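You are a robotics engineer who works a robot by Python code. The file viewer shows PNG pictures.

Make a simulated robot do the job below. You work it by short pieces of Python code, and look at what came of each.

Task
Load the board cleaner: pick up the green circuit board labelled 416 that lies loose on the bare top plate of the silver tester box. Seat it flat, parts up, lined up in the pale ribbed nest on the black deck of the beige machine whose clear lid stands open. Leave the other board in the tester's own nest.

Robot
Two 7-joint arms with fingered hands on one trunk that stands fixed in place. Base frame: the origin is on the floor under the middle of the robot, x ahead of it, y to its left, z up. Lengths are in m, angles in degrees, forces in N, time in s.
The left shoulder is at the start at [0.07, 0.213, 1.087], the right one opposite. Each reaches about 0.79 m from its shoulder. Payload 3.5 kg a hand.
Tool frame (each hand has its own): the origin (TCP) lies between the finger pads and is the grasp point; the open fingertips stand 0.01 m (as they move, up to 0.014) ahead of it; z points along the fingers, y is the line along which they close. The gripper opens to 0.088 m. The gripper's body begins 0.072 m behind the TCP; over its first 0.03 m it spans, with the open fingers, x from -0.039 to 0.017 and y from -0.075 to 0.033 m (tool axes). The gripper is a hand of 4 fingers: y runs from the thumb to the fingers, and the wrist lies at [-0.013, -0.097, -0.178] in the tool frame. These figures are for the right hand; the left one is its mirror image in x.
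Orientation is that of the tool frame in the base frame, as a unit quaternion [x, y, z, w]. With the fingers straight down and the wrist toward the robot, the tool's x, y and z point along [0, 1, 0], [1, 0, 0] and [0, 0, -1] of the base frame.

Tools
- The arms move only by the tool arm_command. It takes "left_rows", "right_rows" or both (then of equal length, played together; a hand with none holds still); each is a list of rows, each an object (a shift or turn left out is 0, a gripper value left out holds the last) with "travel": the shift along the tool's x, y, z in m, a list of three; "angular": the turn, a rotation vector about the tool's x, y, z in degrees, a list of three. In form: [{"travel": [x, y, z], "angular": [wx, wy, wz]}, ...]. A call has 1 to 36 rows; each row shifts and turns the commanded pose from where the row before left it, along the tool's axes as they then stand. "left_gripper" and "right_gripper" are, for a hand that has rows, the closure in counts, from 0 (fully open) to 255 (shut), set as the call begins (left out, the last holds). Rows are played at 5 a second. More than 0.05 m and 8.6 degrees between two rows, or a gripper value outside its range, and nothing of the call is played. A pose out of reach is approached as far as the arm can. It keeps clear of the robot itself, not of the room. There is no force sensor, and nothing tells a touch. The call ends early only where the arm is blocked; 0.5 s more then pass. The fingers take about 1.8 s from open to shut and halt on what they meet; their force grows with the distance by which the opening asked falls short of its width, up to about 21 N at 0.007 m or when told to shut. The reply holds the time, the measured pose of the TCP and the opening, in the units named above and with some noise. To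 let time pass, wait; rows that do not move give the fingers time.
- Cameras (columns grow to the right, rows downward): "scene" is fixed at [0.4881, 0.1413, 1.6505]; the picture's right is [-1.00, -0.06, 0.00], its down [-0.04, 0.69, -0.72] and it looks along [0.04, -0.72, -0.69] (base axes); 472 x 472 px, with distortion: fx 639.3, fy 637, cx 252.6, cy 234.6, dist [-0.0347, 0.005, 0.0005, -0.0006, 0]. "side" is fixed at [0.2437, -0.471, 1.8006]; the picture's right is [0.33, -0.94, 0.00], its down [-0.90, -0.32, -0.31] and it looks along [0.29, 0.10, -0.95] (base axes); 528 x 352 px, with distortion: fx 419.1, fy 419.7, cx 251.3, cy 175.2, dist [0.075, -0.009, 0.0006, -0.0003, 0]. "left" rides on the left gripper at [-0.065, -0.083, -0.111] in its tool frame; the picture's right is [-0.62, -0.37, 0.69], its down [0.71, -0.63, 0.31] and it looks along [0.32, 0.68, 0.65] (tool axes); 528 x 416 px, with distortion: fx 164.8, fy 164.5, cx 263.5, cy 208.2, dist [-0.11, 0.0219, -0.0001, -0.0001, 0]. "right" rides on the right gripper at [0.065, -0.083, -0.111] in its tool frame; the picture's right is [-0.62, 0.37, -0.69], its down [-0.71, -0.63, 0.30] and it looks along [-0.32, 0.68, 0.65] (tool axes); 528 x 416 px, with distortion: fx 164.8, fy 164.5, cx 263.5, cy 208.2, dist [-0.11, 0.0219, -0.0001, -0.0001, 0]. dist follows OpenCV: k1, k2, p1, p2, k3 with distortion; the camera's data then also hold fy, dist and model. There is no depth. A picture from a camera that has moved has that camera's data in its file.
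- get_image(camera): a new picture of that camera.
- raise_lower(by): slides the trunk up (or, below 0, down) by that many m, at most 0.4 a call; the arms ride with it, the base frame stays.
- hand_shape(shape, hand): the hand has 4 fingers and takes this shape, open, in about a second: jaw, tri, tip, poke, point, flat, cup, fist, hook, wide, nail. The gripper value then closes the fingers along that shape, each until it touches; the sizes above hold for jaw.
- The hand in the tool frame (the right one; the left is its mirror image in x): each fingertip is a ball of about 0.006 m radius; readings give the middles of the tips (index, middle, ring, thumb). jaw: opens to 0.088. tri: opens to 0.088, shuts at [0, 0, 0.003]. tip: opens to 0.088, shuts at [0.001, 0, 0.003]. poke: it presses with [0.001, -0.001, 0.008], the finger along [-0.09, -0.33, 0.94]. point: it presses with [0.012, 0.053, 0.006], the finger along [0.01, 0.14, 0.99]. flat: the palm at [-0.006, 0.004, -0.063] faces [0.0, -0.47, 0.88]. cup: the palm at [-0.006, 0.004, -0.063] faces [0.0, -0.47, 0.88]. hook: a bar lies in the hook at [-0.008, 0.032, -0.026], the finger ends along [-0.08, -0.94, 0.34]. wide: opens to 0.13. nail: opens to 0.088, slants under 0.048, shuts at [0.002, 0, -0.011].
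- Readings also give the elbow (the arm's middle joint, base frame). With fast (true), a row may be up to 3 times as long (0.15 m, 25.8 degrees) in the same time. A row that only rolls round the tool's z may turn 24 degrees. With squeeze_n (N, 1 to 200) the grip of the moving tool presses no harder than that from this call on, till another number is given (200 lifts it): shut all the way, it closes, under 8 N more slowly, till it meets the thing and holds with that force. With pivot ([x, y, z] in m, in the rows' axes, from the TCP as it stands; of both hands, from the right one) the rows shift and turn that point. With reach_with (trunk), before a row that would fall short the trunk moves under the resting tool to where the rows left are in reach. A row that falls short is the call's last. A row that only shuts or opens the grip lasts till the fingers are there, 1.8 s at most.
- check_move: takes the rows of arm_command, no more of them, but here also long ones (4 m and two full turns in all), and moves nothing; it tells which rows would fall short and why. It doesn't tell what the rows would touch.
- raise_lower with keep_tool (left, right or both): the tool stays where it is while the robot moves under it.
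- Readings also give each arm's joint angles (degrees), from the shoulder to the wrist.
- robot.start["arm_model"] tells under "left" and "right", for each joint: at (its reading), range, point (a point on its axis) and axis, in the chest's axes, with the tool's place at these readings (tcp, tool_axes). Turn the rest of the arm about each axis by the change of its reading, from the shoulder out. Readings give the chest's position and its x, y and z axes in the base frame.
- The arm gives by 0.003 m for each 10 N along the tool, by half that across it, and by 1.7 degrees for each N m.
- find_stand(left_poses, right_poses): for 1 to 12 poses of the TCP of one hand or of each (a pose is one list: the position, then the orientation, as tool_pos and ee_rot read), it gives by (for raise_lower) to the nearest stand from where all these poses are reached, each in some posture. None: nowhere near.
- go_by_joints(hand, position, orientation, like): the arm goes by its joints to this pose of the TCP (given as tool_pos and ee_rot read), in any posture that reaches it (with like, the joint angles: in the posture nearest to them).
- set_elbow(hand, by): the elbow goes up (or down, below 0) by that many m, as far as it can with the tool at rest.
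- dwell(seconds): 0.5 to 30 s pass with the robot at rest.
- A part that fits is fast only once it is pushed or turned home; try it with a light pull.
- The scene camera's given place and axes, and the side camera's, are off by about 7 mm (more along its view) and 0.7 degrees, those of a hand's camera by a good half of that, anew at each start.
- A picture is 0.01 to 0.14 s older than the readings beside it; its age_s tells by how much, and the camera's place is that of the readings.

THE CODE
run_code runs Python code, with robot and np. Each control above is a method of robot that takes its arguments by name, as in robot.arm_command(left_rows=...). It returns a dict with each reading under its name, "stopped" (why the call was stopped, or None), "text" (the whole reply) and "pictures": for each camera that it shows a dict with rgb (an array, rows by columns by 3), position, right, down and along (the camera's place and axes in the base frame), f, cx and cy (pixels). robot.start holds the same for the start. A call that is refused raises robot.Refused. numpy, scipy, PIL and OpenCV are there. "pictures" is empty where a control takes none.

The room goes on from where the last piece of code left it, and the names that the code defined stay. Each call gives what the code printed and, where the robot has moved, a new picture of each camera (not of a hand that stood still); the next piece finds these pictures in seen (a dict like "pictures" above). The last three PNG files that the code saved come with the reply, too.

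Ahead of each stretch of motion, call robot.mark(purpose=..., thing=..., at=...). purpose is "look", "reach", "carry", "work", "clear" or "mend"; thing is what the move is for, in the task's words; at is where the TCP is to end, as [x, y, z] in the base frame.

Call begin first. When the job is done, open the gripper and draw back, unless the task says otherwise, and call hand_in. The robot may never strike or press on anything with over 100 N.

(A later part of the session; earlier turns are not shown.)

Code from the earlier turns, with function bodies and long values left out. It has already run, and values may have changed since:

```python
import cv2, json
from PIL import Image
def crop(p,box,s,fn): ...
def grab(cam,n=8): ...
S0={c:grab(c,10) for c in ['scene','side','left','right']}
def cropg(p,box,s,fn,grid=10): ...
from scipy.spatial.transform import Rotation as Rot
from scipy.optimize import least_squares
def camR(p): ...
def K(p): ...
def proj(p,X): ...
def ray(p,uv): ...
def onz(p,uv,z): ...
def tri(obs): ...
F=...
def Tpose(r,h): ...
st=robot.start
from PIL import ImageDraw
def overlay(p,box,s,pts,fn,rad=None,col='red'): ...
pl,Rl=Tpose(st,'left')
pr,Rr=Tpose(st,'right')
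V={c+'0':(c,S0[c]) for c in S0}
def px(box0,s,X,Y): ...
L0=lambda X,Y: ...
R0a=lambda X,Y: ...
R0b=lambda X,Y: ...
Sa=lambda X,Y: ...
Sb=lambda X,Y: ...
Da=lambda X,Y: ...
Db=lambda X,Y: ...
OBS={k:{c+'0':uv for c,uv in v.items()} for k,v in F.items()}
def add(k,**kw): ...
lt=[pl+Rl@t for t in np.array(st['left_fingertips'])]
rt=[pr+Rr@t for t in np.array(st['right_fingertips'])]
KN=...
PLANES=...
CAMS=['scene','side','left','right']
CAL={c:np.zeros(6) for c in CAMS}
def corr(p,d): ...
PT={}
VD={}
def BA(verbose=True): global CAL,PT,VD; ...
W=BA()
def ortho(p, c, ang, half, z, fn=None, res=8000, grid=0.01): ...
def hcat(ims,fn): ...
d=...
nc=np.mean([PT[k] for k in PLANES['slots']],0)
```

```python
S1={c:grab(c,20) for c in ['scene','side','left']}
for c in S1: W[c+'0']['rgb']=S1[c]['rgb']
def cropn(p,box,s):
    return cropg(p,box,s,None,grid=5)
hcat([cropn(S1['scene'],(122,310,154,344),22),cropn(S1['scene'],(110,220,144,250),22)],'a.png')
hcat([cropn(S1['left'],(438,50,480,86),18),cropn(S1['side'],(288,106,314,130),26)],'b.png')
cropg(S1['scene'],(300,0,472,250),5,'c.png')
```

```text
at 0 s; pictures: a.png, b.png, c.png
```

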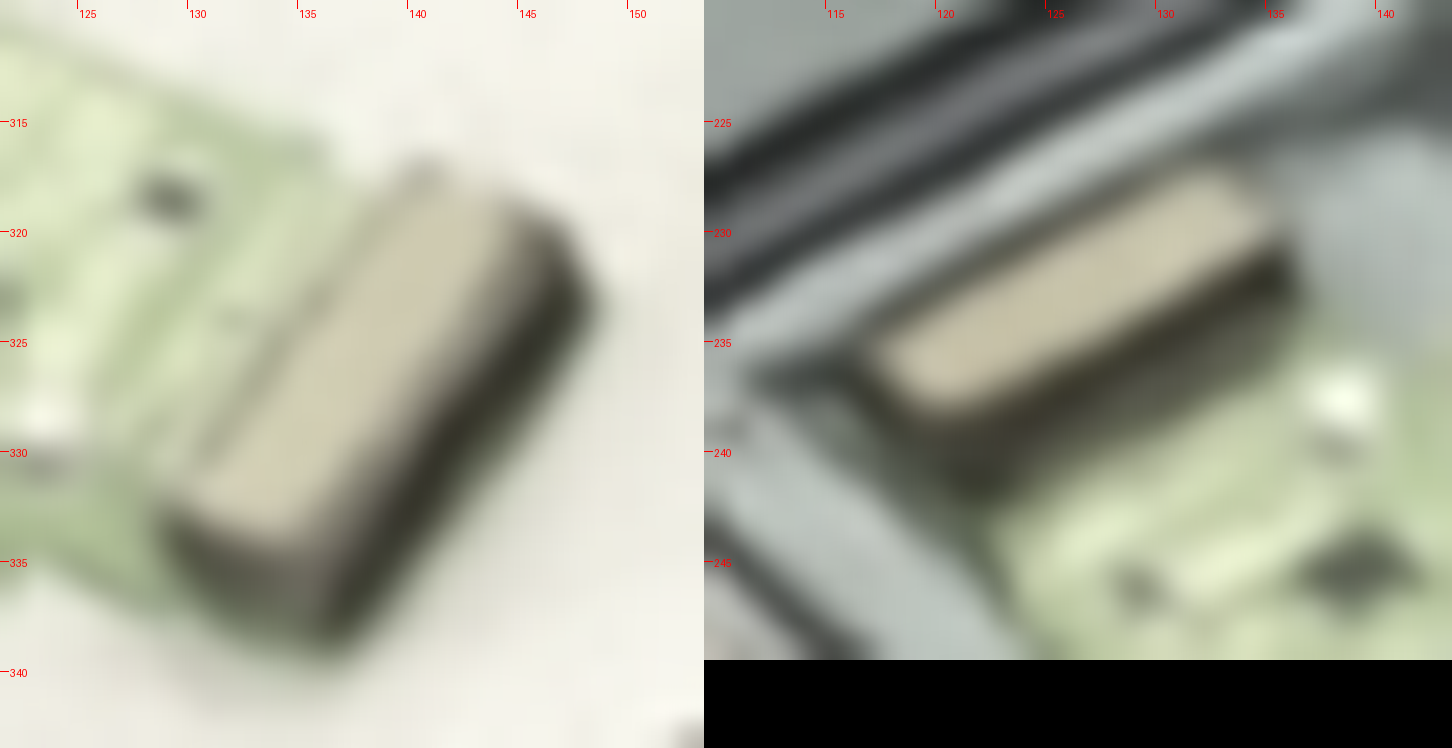

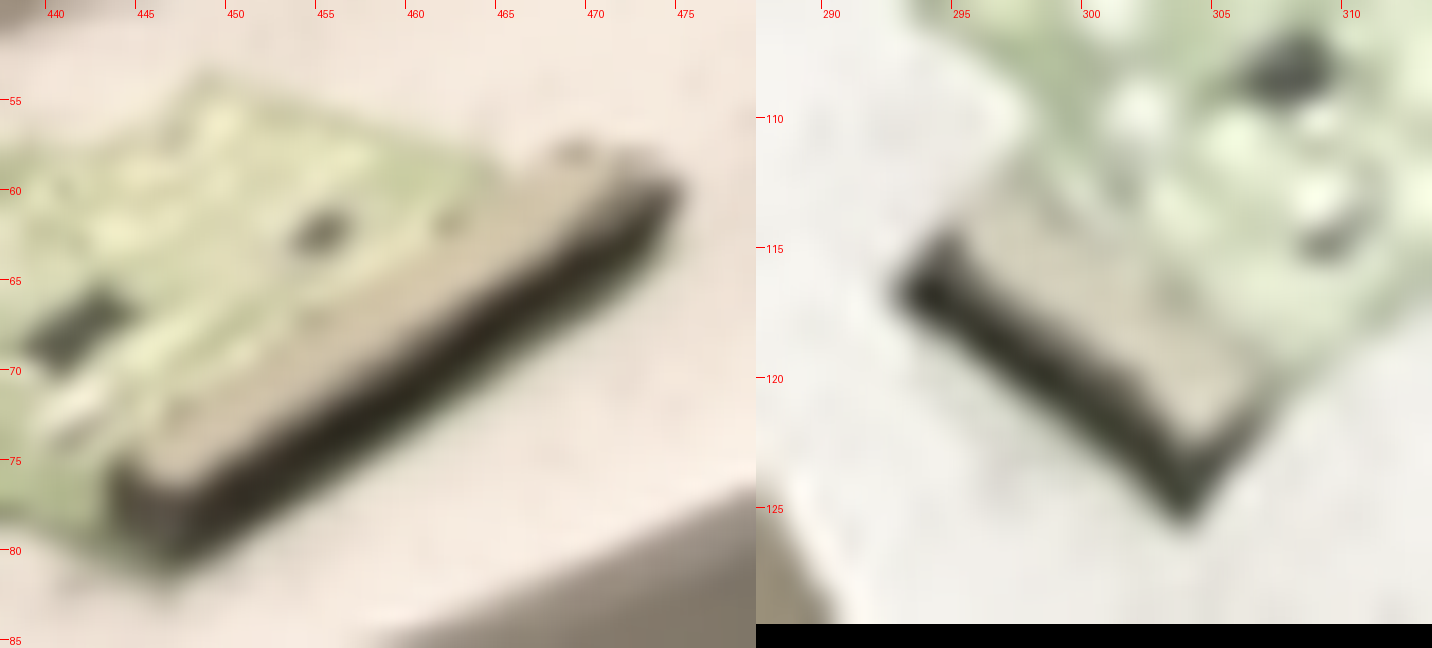

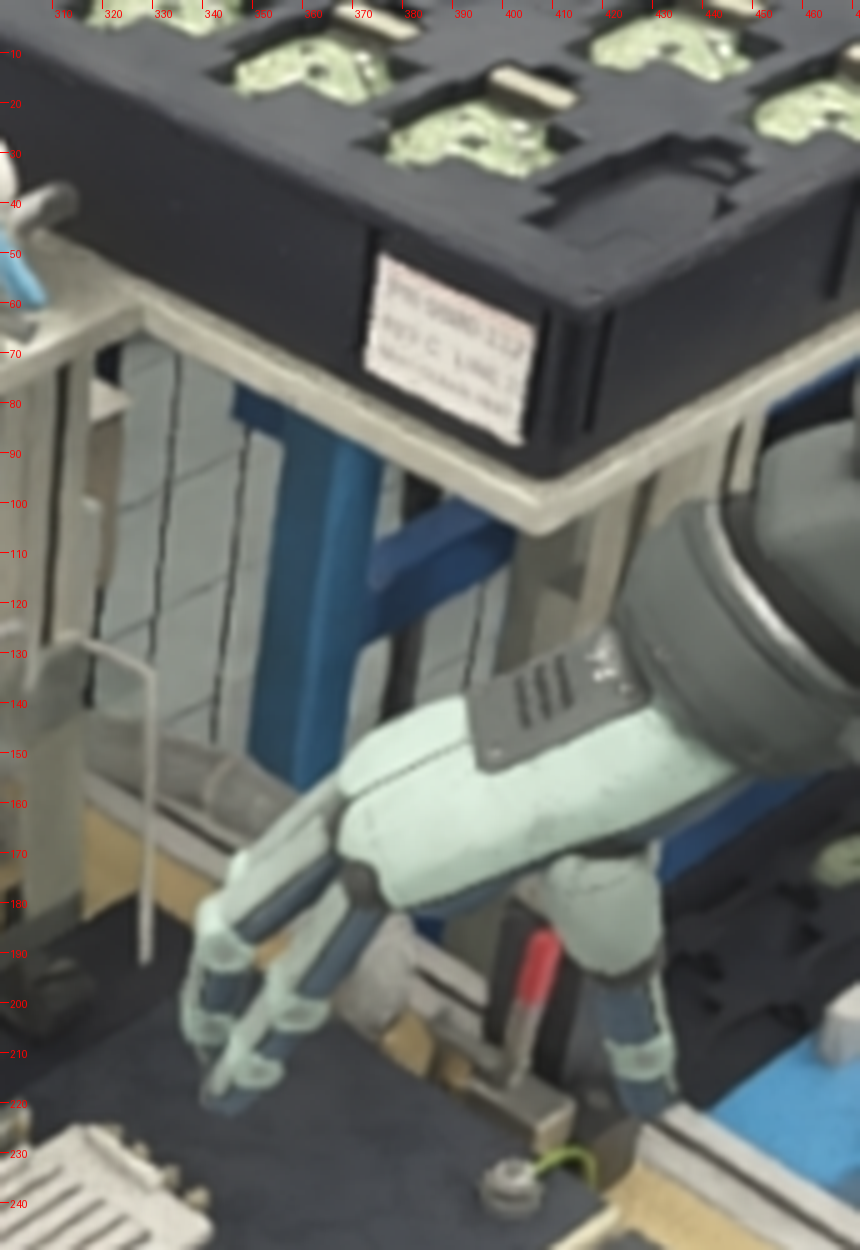

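```python
def frame(c,ang):
    a=np.radians(ang); return np.array(c,float),np.array([[np.cos(a),-np.sin(a),0],[np.sin(a),np.cos(a),0],[0,0,1]])
Bc,BR=frame((0.738,-0.442,0.8628),-21.4)
from scipy.ndimage import gaussian_filter
def raysfor(p,box,ss):
    xs=box[0]+(np.arange((box[2]-box[0])*ss)+.5)/ss-.5; ys=box[1]+(np.arange((box[3]-box[1])*ss)+.5)/ss-.5
    U,Vv=np.meshgrid(xs,ys); n=cv2.undistortPointsIter(np.stack([U,Vv],-1).reshape(-1,1,2),K(p),np.array(p['dist'],float),None,None,(3,50,1e-9))[:,0]
    return (np.c_[n,np.ones(len(n))]@camR(p)).reshape(U.shape+(3,))
def hitbox(o,d,lo,hi):
    t1=(np.array(lo)-o)/d; t2=(np.array(hi)-o)/d; tn=np.minimum(t1,t2); tf=np.maximum(t1,t2).min(-1); ax=tn.argmax(-1); tn=tn.max(-1)
    return np.where(tn<tf,tn,np.inf),ax
ss=6
boxes={'scene0':(124,312,153,343),'left0':(441,54,479,85),'side0':(290,109,311,129)}
RY={v:raysfor(W[v],b,ss)@BR for v,b in boxes.items()}; OO={v:(W[v]['position']-Bc)@BR*1000 for v in boxes}
def render(v,x,sig):
    u0,u1,v0,v1,h,iu,iv,hb,tu,tv0,tv1=x[:11]
    B=[((tu,tv0,0),(-18,tv1,1.6)),((-18,-25.5,0),(22,34,1.6)),((u0,v0,1.6),(u1,v1,h)),((u0+iu,v0+iv,1.6),(u1-iu,v1-iv,h+hb))]
    T=np.full(RY[v].shape[:2],1e9); lab=np.zeros(T.shape,int)
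    for (lo,hi),ls in zip(B,[(2,2,1),(2,2,1),(3,4,5),(6,6,7)]):
        t,ax=hitbox(OO[v],RY[v],lo,hi); m=t<T; T[m]=t[m]; lab[m]=np.array(ls)[ax[m]]
    A=[]
    for k in range(8):
        a=gaussian_filter((lab==k).astype(np.float32),sig*ss,mode='nearest'); A.append(a.reshape(a.shape[0]//ss,ss,-1,ss).mean((1,3)))
    return np.stack(A,-1)
prior=np.array([[240,240,230],[195,210,160],[130,150,110],[50,50,40],[75,75,65],[90,90,80],[150,145,125],[208,200,175]],float)
def resid(x,show=False):
    r=[];ims=[]
    for i,(v,b) in enumerate(boxes.items()):
        A=render(v,x,x[11+i]); I=W[v]['rgb'][b[1]:b[3],b[0]:b[2]].astype(float); A2=A.reshape(-1,8); lam=.6
        C=np.linalg.lstsq(np.r_[A2,lam*np.eye(8)],np.r_[I.reshape(-1,3),lam*prior],rcond=None)[0]
        r.append((A@C-I).ravel()); r.append(lam*(C-prior).ravel()); ims+=[I,A@C]
    if show: hcat([Image.fromarray(np.clip(i,0,255).astype(np.uint8)).resize((i.shape[1]*9,i.shape[0]*9),Image.BICUBIC) for i in ims],'a.png')
    return np.concatenate(r)
for h0 in (8,12):
    x0=np.array([-42,-29,-22,11,h0,1.5,1.5,1,-44,-23,13,.7,.7,.6])
    s=least_squares(resid,x0,diff_step=None,jac=lambda x:np.stack([(resid(x+e*k)-resid(x-e*k))/(2*k) for e,k in zip(np.eye(14),[.25]*11+[.05]*3)],1),max_nfev=20)
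    print(s.x,np.sqrt(np.mean(s.fun**2)))
resid(s.x,True)
print('shelf',tri([(W['scene0'],(407.5,100)),(W['side0'],(419.5,330.5))]))
print('post',tri([(W['scene0'],(402,233.5)),(W['right0'],(231.5,363.5))]))
print('red',tri([(W['scene0'],(408,187)),(W['right0'],(260.5,387.5))]))
print('lid c1',tri([(W['scene0'],(210,184)),(W['side0'],(410,172))]))
print('lid c1b',tri([(W['scene0'],(222,194)),(W['side0'],(394,180))]))
print('lid c2b',tri([(W['scene0'],(330,134.5)),(W['side0'],(469,296))]))
print('tester lid',tri([(W['scene0'],(77,168)),(W['side0'],(423,70))]))
```

```text
[-42.2503 -28.5682 -21.8723  11.829    8.8387   2.1681   1.4787   1.8474 -43.329  -22.5942  13.0658   1.1476   0.802    0.7263] 18.682157230501602
[-42.4673 -28.305  -21.6332  11.4688   8.605    2.4145   0.2455   2.9205 -43.3358 -22.9797  13.0669   1.0528   0.7503   0.651 ] 18.57403874012249
shelf (array([ 0.3055, -0.7182,  1.1038]), [array([1.5, 0.6]), array([ 0.9, -1.3])])
post (array([ 0.2631, -0.7432,  0.7914]), [array([0.5, 0.7]), array([ 0.6, -0.2])])
red (array([ 0.2413, -0.8663,  0.8053]), [array([0.1, 0.6]), array([0.4, 0.1])])
lid c1 (array([ 0.6204, -0.6939,  0.9396]), [array([-0.3, -0.2]), array([-0.2,  0.2])])
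lid c1b (array([ 0.5949, -0.6671,  0.9396]), [array([1. , 0.6]), array([ 0.5, -0.8])])
lid c2b (array([ 0.4103, -0.8516,  0.9392]), [array([0.3, 0.2]), array([ 0.2, -0.3])])
tester lid (array([ 0.831 , -0.6545,  0.9958]), [array([-0.1, -0.1]), array([-0.1,  0.1])])
at 0 s; pictures: a.png
```

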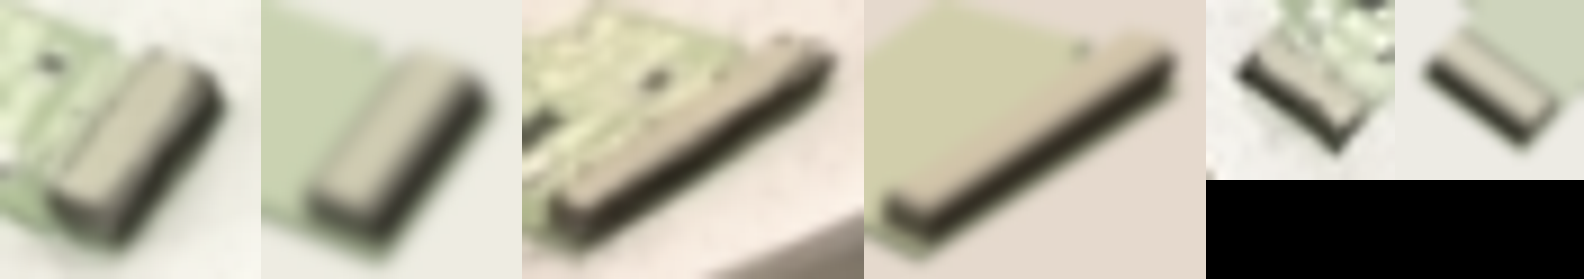

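```python
AM=robot.start['arm_model']['right']
J0=np.array(AM['at']); JP=np.array(AM['point']); JA=np.array(AM['axis']); JA/=np.linalg.norm(JA,axis=1)[:,None]; JR=np.array(AM['range'])
CH=np.array(st['chest position']); CA=np.array(st['chest axes']).T
def fk(q,dz=0):
    R=np.eye(3);t=np.zeros(3);pts=[]
    for i in range(7):
        pts.append(R@JP[i]+t)
        Ri=Rot.from_rotvec(JA[i]*np.radians(q[i]-J0[i])).as_matrix(); t=R@(JP[i]-Ri@JP[i])+t; R=R@Ri
    o=CH+[0,0,dz]
    return o+CA@(R@np.array(AM['tcp'])+t),CA@R@np.array(AM['tool_axes']).T,np.array([o+CA@p for p in pts])
print(fk(J0)[0],st['right_tool_pos'],fk(J0)[2])
off=np.array(st['right_tool_pos'])-fk(J0)[0]
def ik(p,R,dz,q0):
    def f(q):
        a,b,_=fk(q,dz); return np.r_[(a+off-p)*1000,Rot.from_matrix(b@R.T).as_rotvec()*300,(q-q0)*.002]
    s=least_squares(f,np.clip(q0,JR[:,0]+2.1,JR[:,1]-2.1),bounds=(JR[:,0]+2,JR[:,1]-2)); return s.x,np.linalg.norm(s.fun[:6])
def Rz(a): return Rot.from_euler('z',a,degrees=True).as_matrix()
DOWN=np.array([[0,1,0],[1,0,0],[0,0,-1.]]).T
def Rtool(yaw,lean,pitch=0):
    # lean>0: wrist toward tool +x ; pitch>0: wrist toward tool -y
    return Rz(yaw)@DOWN@Rot.from_euler('x',-pitch,degrees=True).as_matrix()@Rot.from_euler('y',-lean,degrees=True).as_matrix()
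Nc,NR=frame((0.4406,-0.7173,0.7712),44.7)
wr=np.array([-.013,-.097,-.178])
def cand(g,yaw,lean,pitch=0):
    Rr=Rtool(yaw,lean,pitch); g=np.array(g)/1000; t=g-Rr@np.array([.001,0,.003])
    return (Bc+BR@t,BR@Rr),(Nc+NR@(t-[0,.0042,0]),NR@Rr),Rr@wr
def pose(p,R): return list(map(float,p))+list(map(float,Rot.from_matrix(R).as_quat()))
for nm,g,yaw,lean in [('A',(-35.4,-2,8),0,l) for l in (30,35,40,45,50)]+[('B',(-35.4,-5,6.5),-90,-l) for l in (25,30,35,40)]:
    a,b,w=cand(g,yaw,lean); sh=np.array([.07,-.213])
    r=robot.find_stand(right_poses=[pose(*a),pose(*b)])
    print(nm,lean,w,[round(np.linalg.norm((p+R@wr)[:2]-sh),3) for p,R in (a,b)],[round((p+R@wr)[2],3) for p,R in (a,b)],r['text'][:200])
```

```text
[ 0.3664 -0.423   1.1261] [0.3696, -0.4243, 1.1289] [[ 0.0701 -0.1455  1.086 ]
 [ 0.0701 -0.213   1.086 ]
 [ 0.0921 -0.2042  1.1712]
 [ 0.1519 -0.2114  1.371 ]
 [ 0.203  -0.4251  1.3305]
 [ 0.2693 -0.4356  1.3039]
 [ 0.3025 -0.4355  1.2599]]
A 30 [-0.097   0.0777  0.1607] [np.float64(0.583), np.float64(0.591)] [np.float64(1.035), np.float64(0.943)] by: None
A 35 [-0.097   0.0914  0.1533] [np.float64(0.586), np.float64(0.578)] [np.float64(1.027), np.float64(0.935)] by: None
A 40 [-0.097   0.1045  0.1447] [np.float64(0.589), np.float64(0.566)] [np.float64(1.018), np.float64(0.927)] by: None
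A 45 [-0.097   0.1167  0.1351] [np.float64(0.592), np.float64(0.554)] [np.float64(1.009), np.float64(0.917)] by: None
A 50 [-0.097   0.128   0.1244] [np.float64(0.595), np.float64(0.544)] [np.float64(0.998), np.float64(0.906)] by: None
B -25 [-0.087   0.097   0.1558] [np.float64(0.594), np.float64(0.574)] [np.float64(1.027), np.float64(0.936)] by: None
B -30 [-0.1003  0.097   0.1477] [np.float64(0.581), np.float64(0.579)] [np.float64(1.019), np.float64(0.927)] by: None
B -35 [-0.1127  0.097   0.1384] [np.float64(0.568), np.float64(0.584)] [np.float64(1.01), np.float64(0.918)] by: None
B -40 [-0.1244  0.097   0.128 ] [np.float64(0.557), np.float64(0.589)] [np.float64(0.999), np.float64(0.907)] by: None
at 0 s; pictures: scene, side
```

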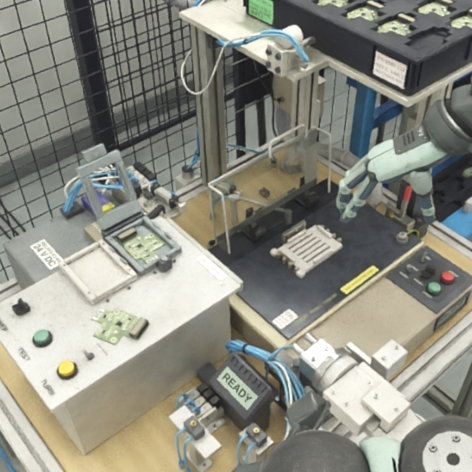

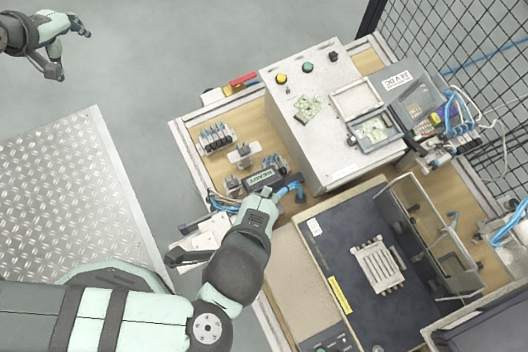

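```python
def ikz(p,R,q0,dz0=-.1):
    def f(x):
        a,b,_=fk(x[:7],x[7]/100); return np.r_[(a+off*0-p)*1000,Rot.from_matrix(b@R.T).as_rotvec()*300,(x[3]-60)*.01,(x[:7]-q0)*.0005]
    s=least_squares(f,np.r_[np.clip(q0,JR[:,0]+2.1,JR[:,1]-2.1),dz0*100],bounds=(np.r_[JR[:,0]+2,-60],np.r_[JR[:,1]-2,19])); return s.x,np.linalg.norm(s.fun[:6])
for nm,g,yaw,lean,pit in [('A',(-35.4,-2,8),0,l,pt) for l,pt in ((35,0),(40,0),(40,5),(45,5),(45,10))]+[('B',(-35.4,-5,6.5),-90,-l,pt) for l,pt in ((30,0),(33,0),(35,0),(35,3),(40,3))]:
    a,b,w=cand(g,yaw,lean,pit)
    print(nm,lean,pit,w,[round(float(np.linalg.norm((p+R@wr)[:2]-sh)),3) for p,R in (a,b)],[robot.find_stand(right_poses=[pose(*k)])['text'] for k in (a,b)])
    for k in (a,b):
        x,e=ikz(*k,np.array([100,20,-60,40,0,0,0.])); print('    ',x.round(1),round(e,2))
```

```text
A 35 0 [-0.097   0.0914  0.1533] [0.586, 0.578] ['by: None', 'by: None']
     [100.3   0.3 -42.1  27.5  -0.  -46.6  11.3  -5.9] 0.01
     [  69.9   52.6 -114.1   36.3   -0.2   97.2   50.   -15. ] 0.0
A 40 0 [-0.097   0.1045  0.1447] [0.589, 0.566] ['by: None', 'by: None']
     [ 97.9  -0.1 -46.7  23.    0.  -50.5  11.4  -6.8] 0.01
     [  68.2   48.4 -110.1   45.5   -0.4   99.2   45.9  -15.7] 0.0
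A 40 5 [-0.1092  0.1045  0.1357] [0.576, 0.571] ['by: None', 'by: None']
     [102.   -6.3 -49.6  37.3   0.1 -40.3  15.7  -7.7] 0.0
     [  71.1   50.7 -108.    42.    -0.3   99.6   46.9  -16.7] 0.0
A 45 5 [-0.1084  0.1167  0.1261] [0.58, 0.559] ['by: None', 'by: -0.2']
     [ 99.8  -7.  -54.3  33.7   0.1 -44.1  15.8  -8.7] 0.0
     [  70.8   47.1 -104.9   49.6   -0.5  100.9   42.7  -17.5] 0.0
A 45 10 [-0.119   0.1167  0.1162] [0.57, 0.564] ['by: None', 'by: None']
     [101.3 -11.5 -57.3  42.4   0.2 -37.3  20.4  -9.7] 0.0
     [  73.5   49.  -102.9   46.8   -0.4  101.4   44.3  -18.6] 0.0
B -30 0 [-0.1003  0.097   0.1477] [0.581, 0.579] ['by: None', 'by: None']
     [101.8  -2.4 -44.7  33.2   0.5 -58.1 118.2  -6.7] 0.0
     [144.8  73.7 -11.4  35.4  -0.3 -49.  -21.6 -15.9] 0.0
B -33 0 [-0.1078  0.097   0.1422] [0.573, 0.582] ['by: None', 'by: None']
     [103.9  -5.2 -45.4  39.9   0.8 -52.8 120.2  -7.3] 0.0
     [141.6  75.1  -5.9  32.4  -0.3 -51.9 -21.3 -16.4] 0.0
B -35 0 [-0.1127  0.097   0.1384] [0.568, 0.584] ['by: None', 'by: None']
     [105.   -6.8 -45.9  43.4   1.2 -49.8 121.4  -7.7] 0.0
     [138.6  75.9  -1.3  30.1  -0.2 -53.9 -21.1 -16.8] 0.0
B -35 3 [-0.1127  0.1041  0.1331] [0.57, 0.577] ['by: None', 'by: None']
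     [103.9  -7.8 -48.7  42.3   1.1 -51.3 121.5  -8.2] 0.0
     [153.5  76.3 -13.9  36.7  -0.4 -49.  -23.3 -17.3] 0.0
B -40 3 [-0.1244  0.1036  0.1227] [0.558, 0.583] ['by: -0.1', 'by: None']
     [105.9 -11.2 -49.5  49.8   2.4 -44.5 124.3  -9.4] 0.0
     [146.1  78.4  -2.8  31.3  -0.2 -54.1 -22.6 -18.4] 0.0
at 0 s; pictures: scene, side
```

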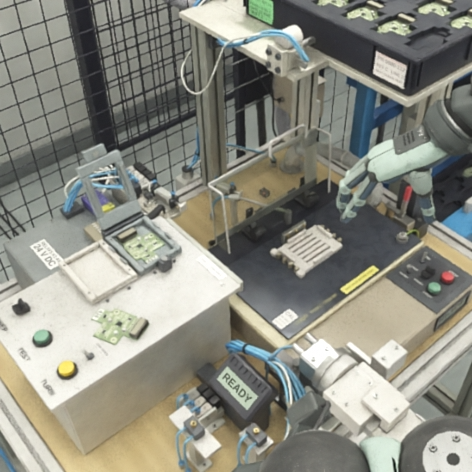

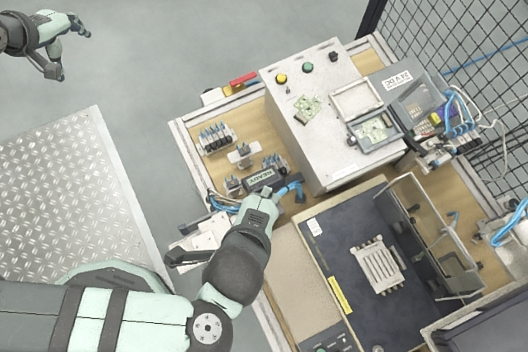

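```python
def rowsto(p0,R0,poses):
    rows=[]
    for p,R in poses:
        rows.append({'travel':(R0.T@(p-p0)).tolist(),'angular':np.degrees(Rot.from_matrix(R0.T@R).as_rotvec()).tolist()}); p0,R0=p,R
    return rows
a,b,w=cand((-35.4,-5,6.5),-90,-35,0)
for dx in (0,.005,.01,.015,.02,.03):
    p=a[0]+[dx,0,.07]
    r=robot.check_move(right_rows=rowsto(pr,Rr,[(p,a[1])]))
    print(round(float(np.linalg.norm(p+a[1]@wr-[.07,-.213,1.086])),4),r['text'])
print(r.keys())
```

```text
0.5682 every row is in reach
right fingertips at the last pose, as now bent (base frame): [[0.686, -0.48, 0.943], [0.676, -0.477, 0.934], [0.663, -0.472, 0.929], [0.718, -0.386, 0.941]]
0.5732 every row is in reach
right fingertips at the last pose, as now bent (base frame): [[0.691, -0.48, 0.943], [0.681, -0.477, 0.934], [0.668, -0.472, 0.929], [0.723, -0.386, 0.941]]
0.5781 every row is in reach
right fingertips at the last pose, as now bent (base frame): [[0.696, -0.48, 0.943], [0.686, -0.477, 0.934], [0.673, -0.472, 0.929], [0.728, -0.386, 0.941]]
0.583 every row is in reach
right fingertips at the last pose, as now bent (base frame): [[0.701, -0.48, 0.943], [0.691, -0.477, 0.934], [0.678, -0.472, 0.929], [0.733, -0.386, 0.941]]
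0.588 every row is in reach
right fingertips at the last pose, as now bent (base frame): [[0.706, -0.48, 0.943], [0.696, -0.477, 0.934], [0.683, -0.472, 0.929], [0.738, -0.386, 0.941]]
0.5979 right hand would fall short: row 1 (row 1: the arm is stretched; short by 0.004 m and 1.0 degrees; no clear posture reaches the last pose from here; it does with the tool turned by [8.0, -26.0, 12.0] degrees about the base axes; with reach_with the robot looks for a place from which the rows are in reach)
right fingertips at the last pose, as now bent (base frame): [[0.716, -0.48, 0.943], [0.706, -0.477, 0.934], [0.693, -0.472, 0.929], [0.748, -0.386, 0.941]]
dict_keys(['stopped', 'text', 'right hand would fall short', 'right fingertips at the last pose, as now bent (base frame)', 'pictures'])
at 0 s; pictures: scene, side
```

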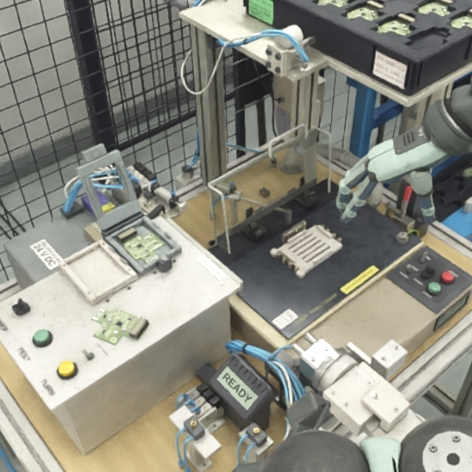

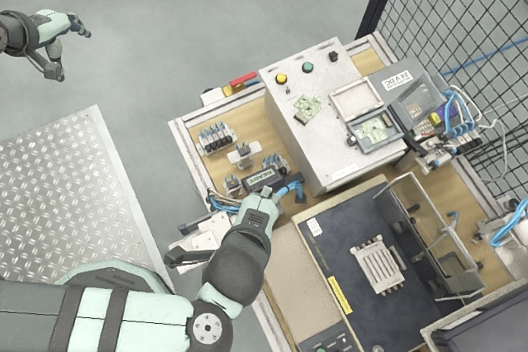

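```python
robot.mark(purpose='reach',thing='green circuit board 416',at=[0.703,-0.434,0.872])
r=robot.hand_shape(shape='tip',hand='right'); print(r['text'])
s=grab('scene',4); cropg(s,(320,100,472,250),6,'a.png')
s=grab('right',4); cropg(s,(190,130,400,340),5,'b.png')
```

```text
clock: 0.9
left_tool_pos: [0.5624, -0.0142, 1.128]
left_ee_rot: [0.707, 0.707, 0.0, -0.002]
left_width: 0.0878
left_shape: jaw
left_fingertips: [[-0.0044, 0.0492, 0.0024], [0.0088, 0.0494, 0.002], [0.0224, 0.0509, 0.0003], [-0.0002, -0.0505, 0.0007]]
left_joint angles: [151.4, -9.1, 42.4, 72.1, 45.6, -37.4, -4.0]
left_elbow: [0.2271, 0.1456, 1.3301]
right_tool_pos: [0.3696, -0.4245, 1.1294]
right_ee_rot: [0.707, 0.707, 0.0, -0.002]
right_width: 0.0881
right_shape: tip
right_fingertips: [[0.0003, 0.0489, 0.0015], [-0.0086, -0.0029, -0.0366], [-0.0208, -0.0054, -0.0424], [0.0001, -0.0498, 0.0014]]
right_joint angles: [165.5, -5.6, -74.1, 109.5, -65.3, -32.2, -15.5]
right_elbow: [0.1526, -0.2115, 1.3718]
trunk travel left (down, up): [-0.65, 0.19]
chest position: [0.0025, -0.0014, 1.0898]
chest axes: [[1.0, 0.0, -0.0023], [0.0, 1.0, 0.0012], [0.0023, -0.0012, 1.0]]
at 1 s; pictures: scene, side, a.png, b.png
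```

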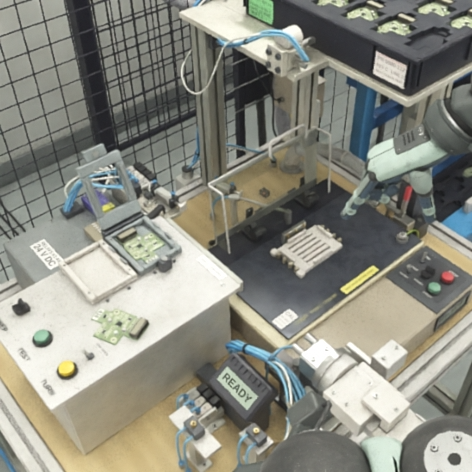

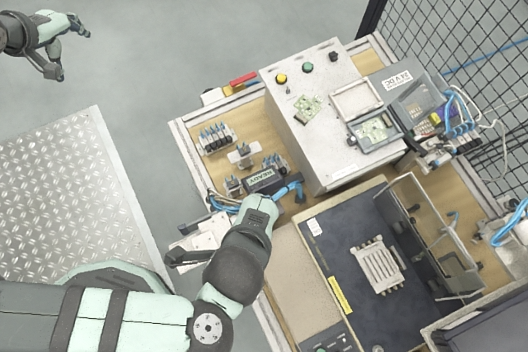

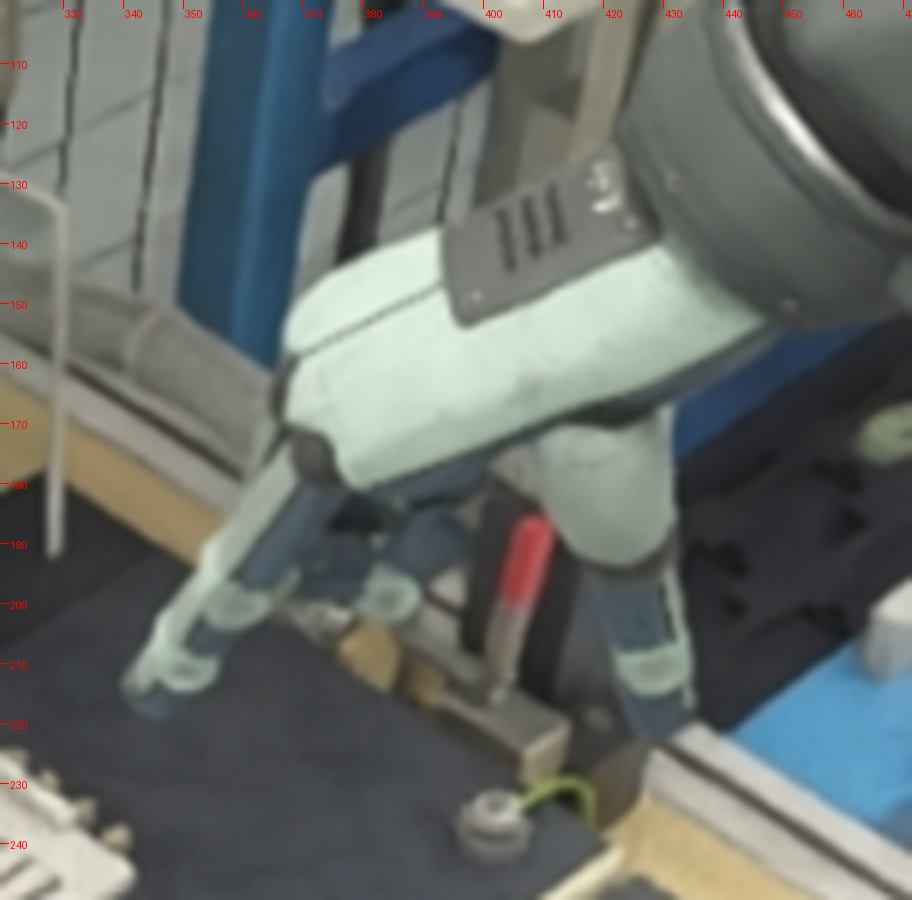

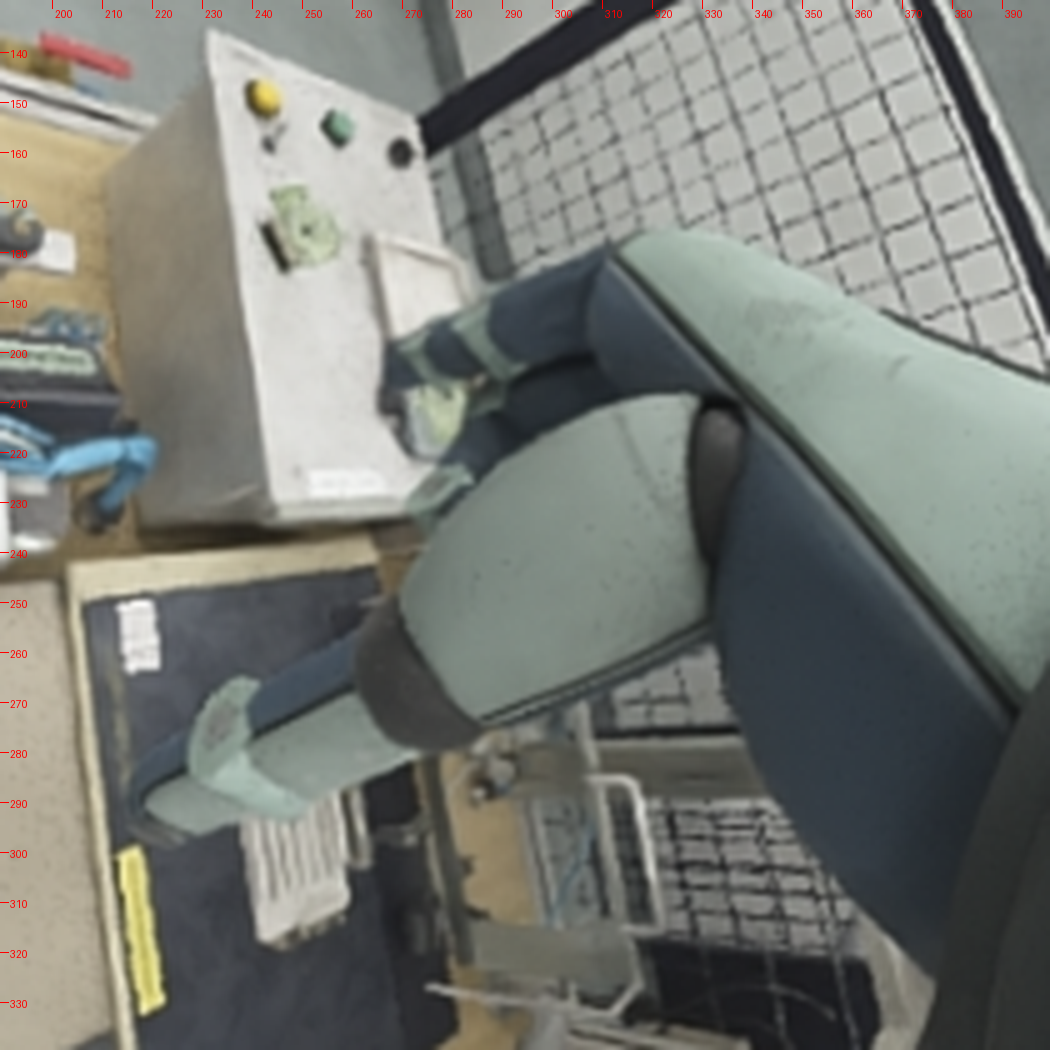

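```python
cropg(S0['right'],(40,190,210,300),7,'a.png')
cropg(S0['scene'],(270,320,472,472),6,'b.png')
cropg(S0['side'],(150,195,260,290),10,'c.png')
```

```text
at 1 s; pictures: a.png, b.png, c.png
```

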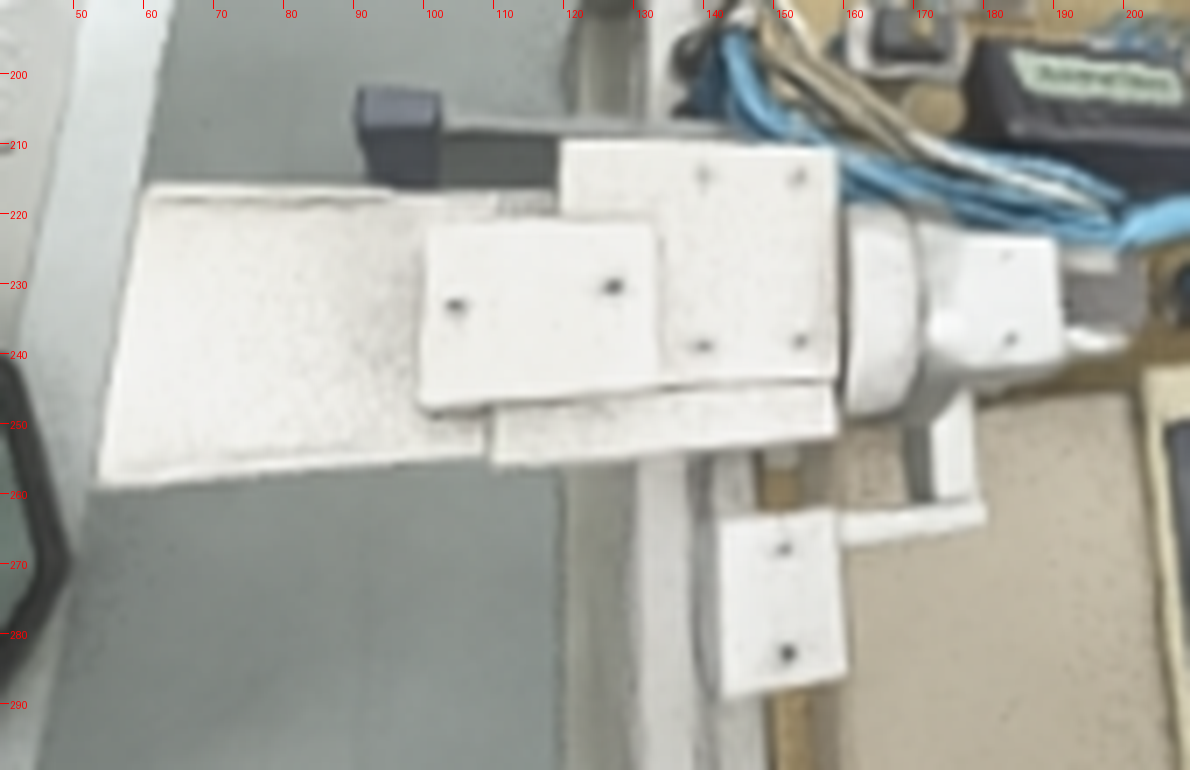

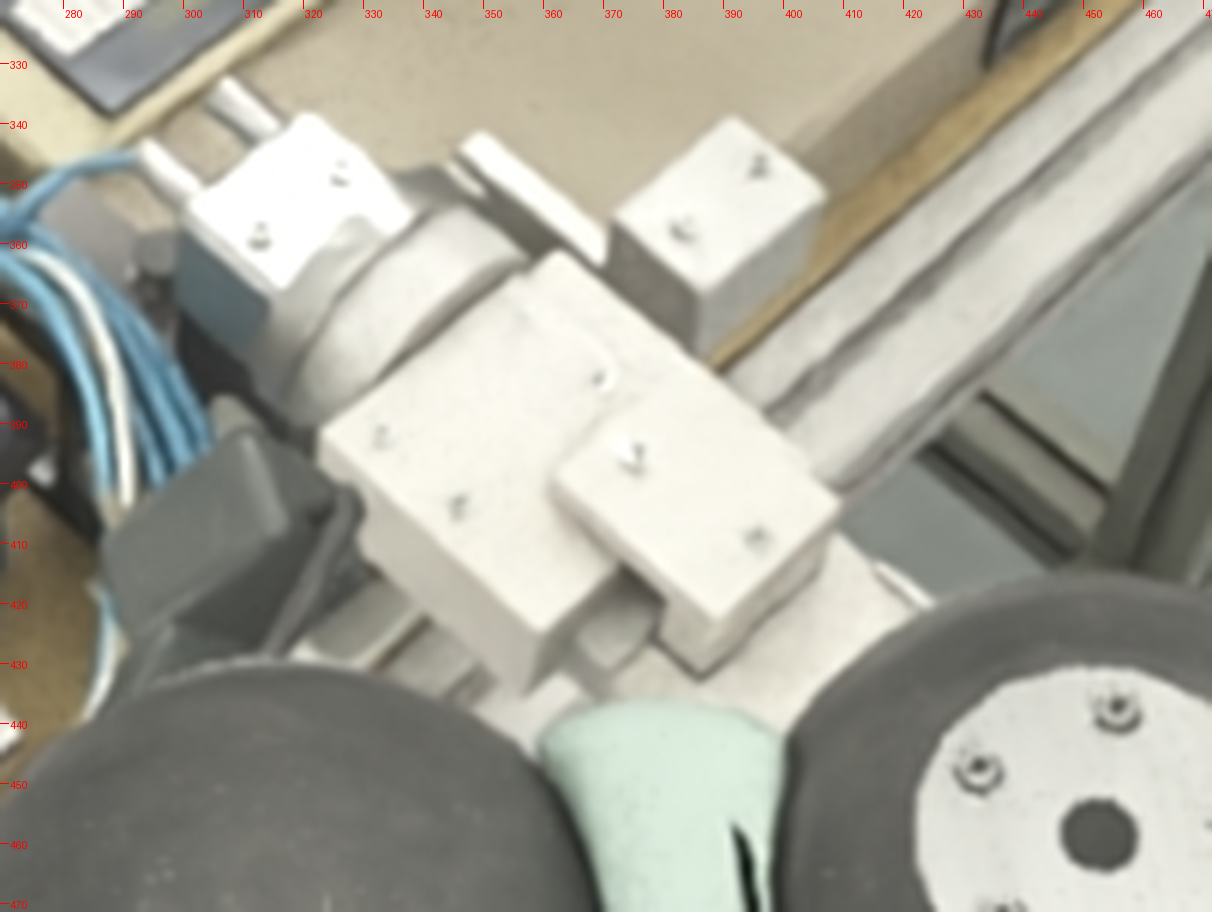

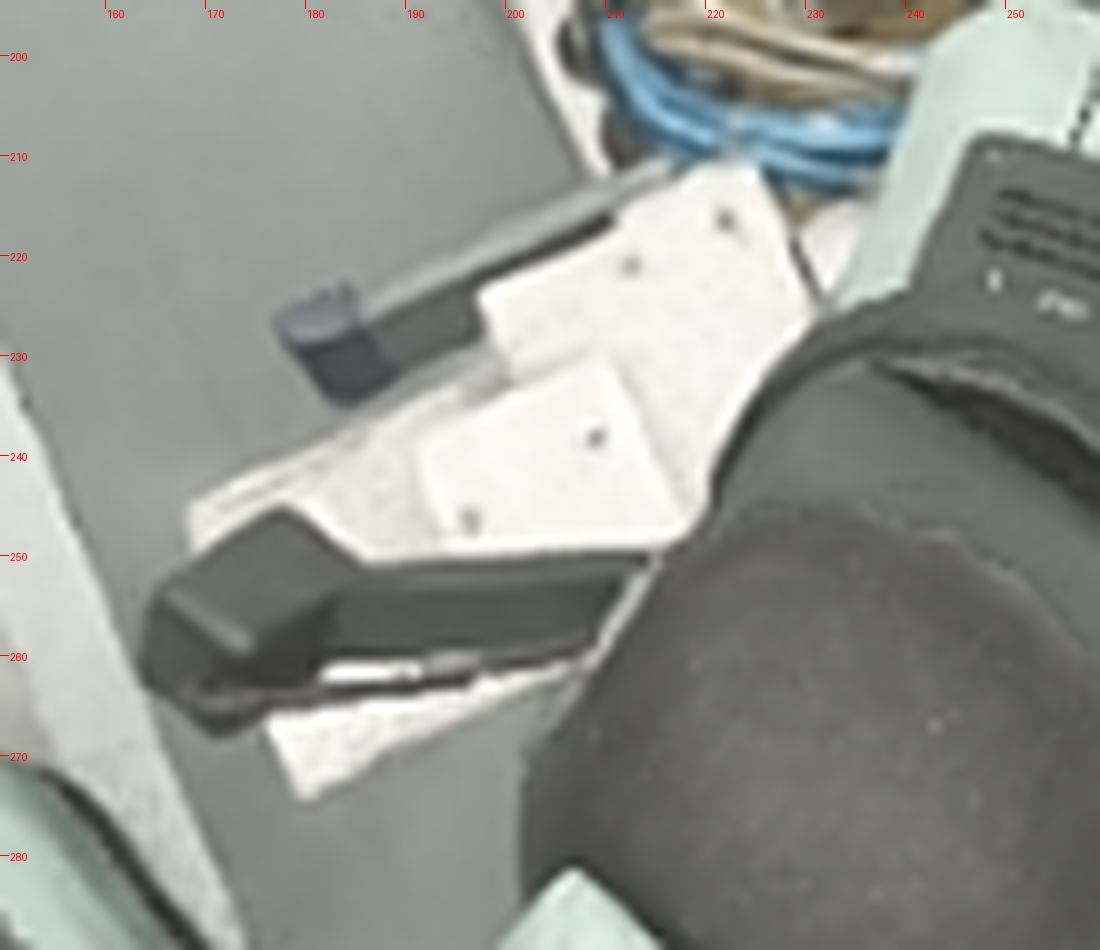

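```python
Ra=lambda X,Y:px((40,190),7,X,Y); Sc=lambda X,Y:px((270,320),6,X,Y); Dc=lambda X,Y:px((150,195),10,X,Y)
add('f1',right0=Ra(456,306),scene0=Sc(758,538),side0=Dc(470,520))
add('f2',right0=Ra(614,286),scene0=Sc(636,459),side0=Dc(596,437))
add('f3',right0=Ra(704,175),scene0=Sc(458,506),side0=Dc(630,265))
add('f4',right0=Ra(798,177),scene0=Sc(381,437),side0=Dc(725,219))
add('f5',right0=Ra(97,488),side0=Dc(303,802))
add('f6',right0=Ra(400,103),side0=Dc(315,315))
W=BA(False)
for k in ['f1','f2','f3','f4','f5','f6','chip','dot','slot1a']: print(k,PT[k],[ (proj(W[v],PT[k])[0]-uv).round(1) for v,uv in OBS[k].items()])
cur=r; pr,Rr=Tpose(cur,'right')
a,b,w=cand((-34.5,-5,6.5),-90,-32,0)
up=lambda P,h:(P[0]+[0,0,h],P[1])
from scipy.spatial.transform import Slerp
SH=np.array([.07,-.213])
def arc(P,Q,n):
    # wrist moves on an arc round the shoulder
    w0=P[0]+P[1]@wr; w1=Q[0]+Q[1]@wr; r0,r1=[np.linalg.norm(x[:2]-SH) for x in (w0,w1)]; a0,a1=[np.arctan2(*(x[:2]-SH)[::-1]) for x in (w0,w1)]
    sl=Slerp([0,1],Rot.from_matrix([P[1],Q[1]])); out=[]
    for t in np.linspace(0,1,n+1)[1:]:
        R=sl(t).as_matrix(); rr=r0+(r1-r0)*t; aa=a0+(a1-a0)*t
        out.append((np.r_[SH+rr*np.array([np.cos(aa),np.sin(aa)]),w0[2]+(w1[2]-w0[2])*t]-R@wr,R))
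    return out
for dz in (0,.06,.13):
    path=[up(a,.05),a,up(a,.04)]+[up(b,.13),up(b,.05),b]
    print(dz,robot.check_move(right_rows=rowsto(pr,Rr,[up(P,dz) for P in path]))['text'])
q=np.array([104,-5,-45,40,1,-53,120.])
for P in [a]+arc(up(a,.04),up(b,.13),6)+[b]:
    dz=-.13; q,e=ik(P[0],P[1],dz,q); print(P[0],q.round(0),round(e,1),fk(q,dz)[2][[3,4,5]].round(3).tolist())
```

```text
f1 [ 0.3305 -0.3099  0.883 ] [array([ 0.1, -0.1]), array([0.1, 0. ]), array([0., 0.])]
f2 [ 0.3562 -0.3294  0.8818] [array([-0.1, -0. ]), array([-0.1, -0. ]), array([0.1, 0. ])]
f3 [ 0.3956 -0.3212  0.8711] [array([ 0.1, -0.2]), array([0., 0.]), array([0. , 0.2])]
f4 [ 0.4126 -0.338   0.8714] [array([ 0. , -0.1]), array([0.1, 0. ]), array([0.1, 0.1])]
f5 [ 0.2651 -0.2875  0.8308] [array([0.1, 0.1]), array([-0.2, -0.1])]
f6 [ 0.3718 -0.2432  0.8031] [array([-0.1, -0.1]), array([ 0.2, -0. ])]
chip [ 0.7366 -0.4437  0.8644] [array([ 0., -0.]), array([-0.2,  0. ]), array([-0.1,  0. ]), array([0.2, 0.2])]
dot [ 0.7656 -0.4895  0.8624] [array([ 0.1, -0. ]), array([0.1, 0. ]), array([-0.1, -0. ])]
slot1a [ 0.4463 -0.679   0.7707] [array([-0.1,  0.1]), array([0. , 0.2])]
0 right hand would fall short: row 6 (row 6: the arm is stretched; short by 0.04 m and 0.0 degrees; the last pose is in reach with the trunk moved by -0.05 m; with reach_with the robot looks for a place from which the rows are in reach)
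right fingertips at the last pose, as now bent (base frame): [[0.455, -0.784, 0.779], [0.399, -0.766, 0.807], [0.387, -0.773, 0.805], [0.385, -0.714, 0.779]]
0.06 every row is in reach
right fingertips at the last pose, as now bent (base frame): [[0.455, -0.783, 0.839], [0.399, -0.765, 0.867], [0.387, -0.773, 0.865], [0.385, -0.713, 0.839]]
0.13 every row is in reach
right fingertips at the last pose, as now bent (base frame): [[0.455, -0.783, 0.909], [0.399, -0.765, 0.937], [0.387, -0.773, 0.935], [0.385, -0.713, 0.909]]
[ 0.7018 -0.4332  0.8713] [109.  -4. -46.  38.  -1. -59. 117.] 0.0 [[0.356, -0.211, 1.033], [0.57, -0.277, 1.023], [0.636, -0.303, 1.013]]
[ 0.7014 -0.5163  0.911 ] [112.   8. -48.  31. -10. -51. 105.] 0.0 [[0.345, -0.278, 1.046], [0.547, -0.373, 1.062], [0.612, -0.401, 1.052]]
[ 0.6812 -0.5898  0.9108] [113.  21. -47.  28. -18. -41.  95.] 0.0 [[0.325, -0.337, 1.044], [0.507, -0.464, 1.066], [0.572, -0.493, 1.052]]
[ 0.6418 -0.6513  0.9105] [114.  35. -43.  20. -26. -37.  80.] 0.0 [[0.29, -0.397, 1.032], [0.451, -0.549, 1.064], [0.516, -0.576, 1.052]]
[ 0.584  -0.6994  0.9102] [117.  48. -28.  16. -28. -41.  55.] 0.0 [[0.248, -0.442, 1.018], [0.382, -0.617, 1.054], [0.447, -0.649, 1.052]]
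[ 0.5096 -0.7325  0.91  ] [123.  60. -14.  15. -26. -52.  29.] 0.0 [[0.203, -0.472, 1.01], [0.307, -0.668, 1.042], [0.365, -0.709, 1.051]]
[ 0.4208 -0.7498  0.9097] [133.  70.  -9.  13. -25. -66.   7.] 0.0 [[0.159, -0.492, 1.0], [0.227, -0.703, 1.033], [0.275, -0.754, 1.051]]
[ 0.4208 -0.7498  0.7797] [122.  76.  -6.  28. -27. -48.   1.] 0.0 [[0.143, -0.5, 0.968], [0.221, -0.705, 0.926], [0.275, -0.754, 0.921]]
at 1 s; pictures: scene, side
```

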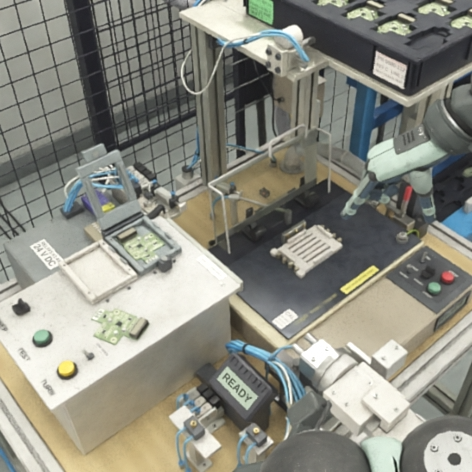

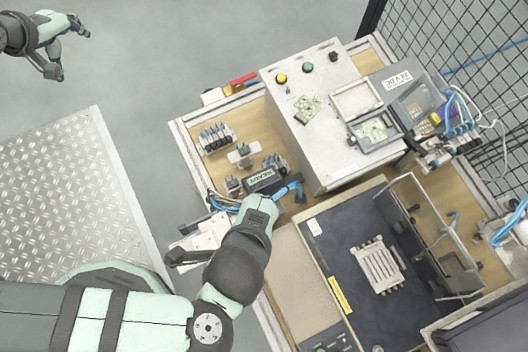

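```python
def smooth(keys,n):
    # keys: list of (p,R); smooth spline through them, eased in and out
    from scipy.interpolate import PchipInterpolator
    from scipy.spatial.transform import RotationSpline
    d=[0]
    for A,B in zip(keys,keys[1:]): d.append(d[-1]+max(np.linalg.norm(A[0]-B[0])/.05,np.degrees(Rot.from_matrix(A[1].T@B[1]).magnitude())/8.6,1e-3))
    d=np.array(d)/d[-1]; f=PchipInterpolator(d,np.array([k[0] for k in keys])); g=Slerp(d,Rot.from_matrix([k[1] for k in keys]))
    t=np.linspace(0,1,n+1)[1:]; s=.35*t+.65*(3*t*t-2*t**3); s=np.clip(s,0,1)
    return [(f(x),g(x).as_matrix()) for x in s]
def go(poses,check=True,**kw):
    global cmd,cur
    rows=rowsto(cmd[0],cmd[1],poses)
    mx=max(np.linalg.norm(x['travel']) for x in rows),max(np.linalg.norm(x['angular']) for x in rows)
    assert mx[0]<.05 and mx[1]<8.6,mx
    if check:
        t=robot.check_move(right_rows=rows)['text']; assert 'every row' in t,t
    cur=robot.arm_command(right_rows=rows,**kw); cmd=poses[-1]; rep(); return cur
def rep():
    p,R=Tpose(cur,'right')
    print('t',cur['clock'],'stopped',cur['stopped'],'tcp',p,'err mm',((p-cmd[0])*1000).round(1),'deg',np.degrees(Rot.from_matrix(R@cmd[1].T).as_rotvec()).round(2),'w',cur['right_width'])
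    print(' tips',cur['right_fingertips'],'q',cur['right_joint angles'],'elbow',cur['right_elbow'],'chest',cur['chest position'])
robot.mark(purpose='reach',thing='green circuit board 416',at=[0.702,-0.433,0.872])
cur=robot.raise_lower(by=-0.12); cmd=Tpose(cur,'right'); rep()
pre=up(a,.04)
go(smooth([cmd,pre],20),right_gripper=108)
```

```text
t 2.9 stopped None tcp [ 0.3686 -0.4247  1.0109] err mm [0. 0. 0.] deg [0. 0. 0.] w 0.0881
 tips [[0.0003, 0.0489, 0.0015], [-0.0083, -0.003, -0.0392], [-0.0216, -0.0066, -0.047], [0.0001, -0.0498, 0.0014]] q [165.6, -5.6, -74.2, 109.5, -65.4, -32.2, -15.5] elbow [0.1516, -0.2128, 1.2514] chest [0.0017, -0.0022, 0.9704]
t 7.6 stopped None tcp [ 0.7055 -0.4339  0.9101] err mm [ 3.7 -0.7 -1.2] deg [-0.24 -0.1  -0.01] w 0.0515
 tips [[0.0007, 0.0309, 0.0029], [-0.0074, -0.0033, -0.0389], [-0.0216, -0.0066, -0.047], [-0.0006, -0.0316, 0.0032]] q [109.0, -1.9, -40.7, 30.2, 11.5, -63.8, 104.6] elbow [0.3584, -0.2236, 1.0422] chest [0.0033, -0.0006, 0.9706]
at 8 s; pictures: scene, right, left, side
```

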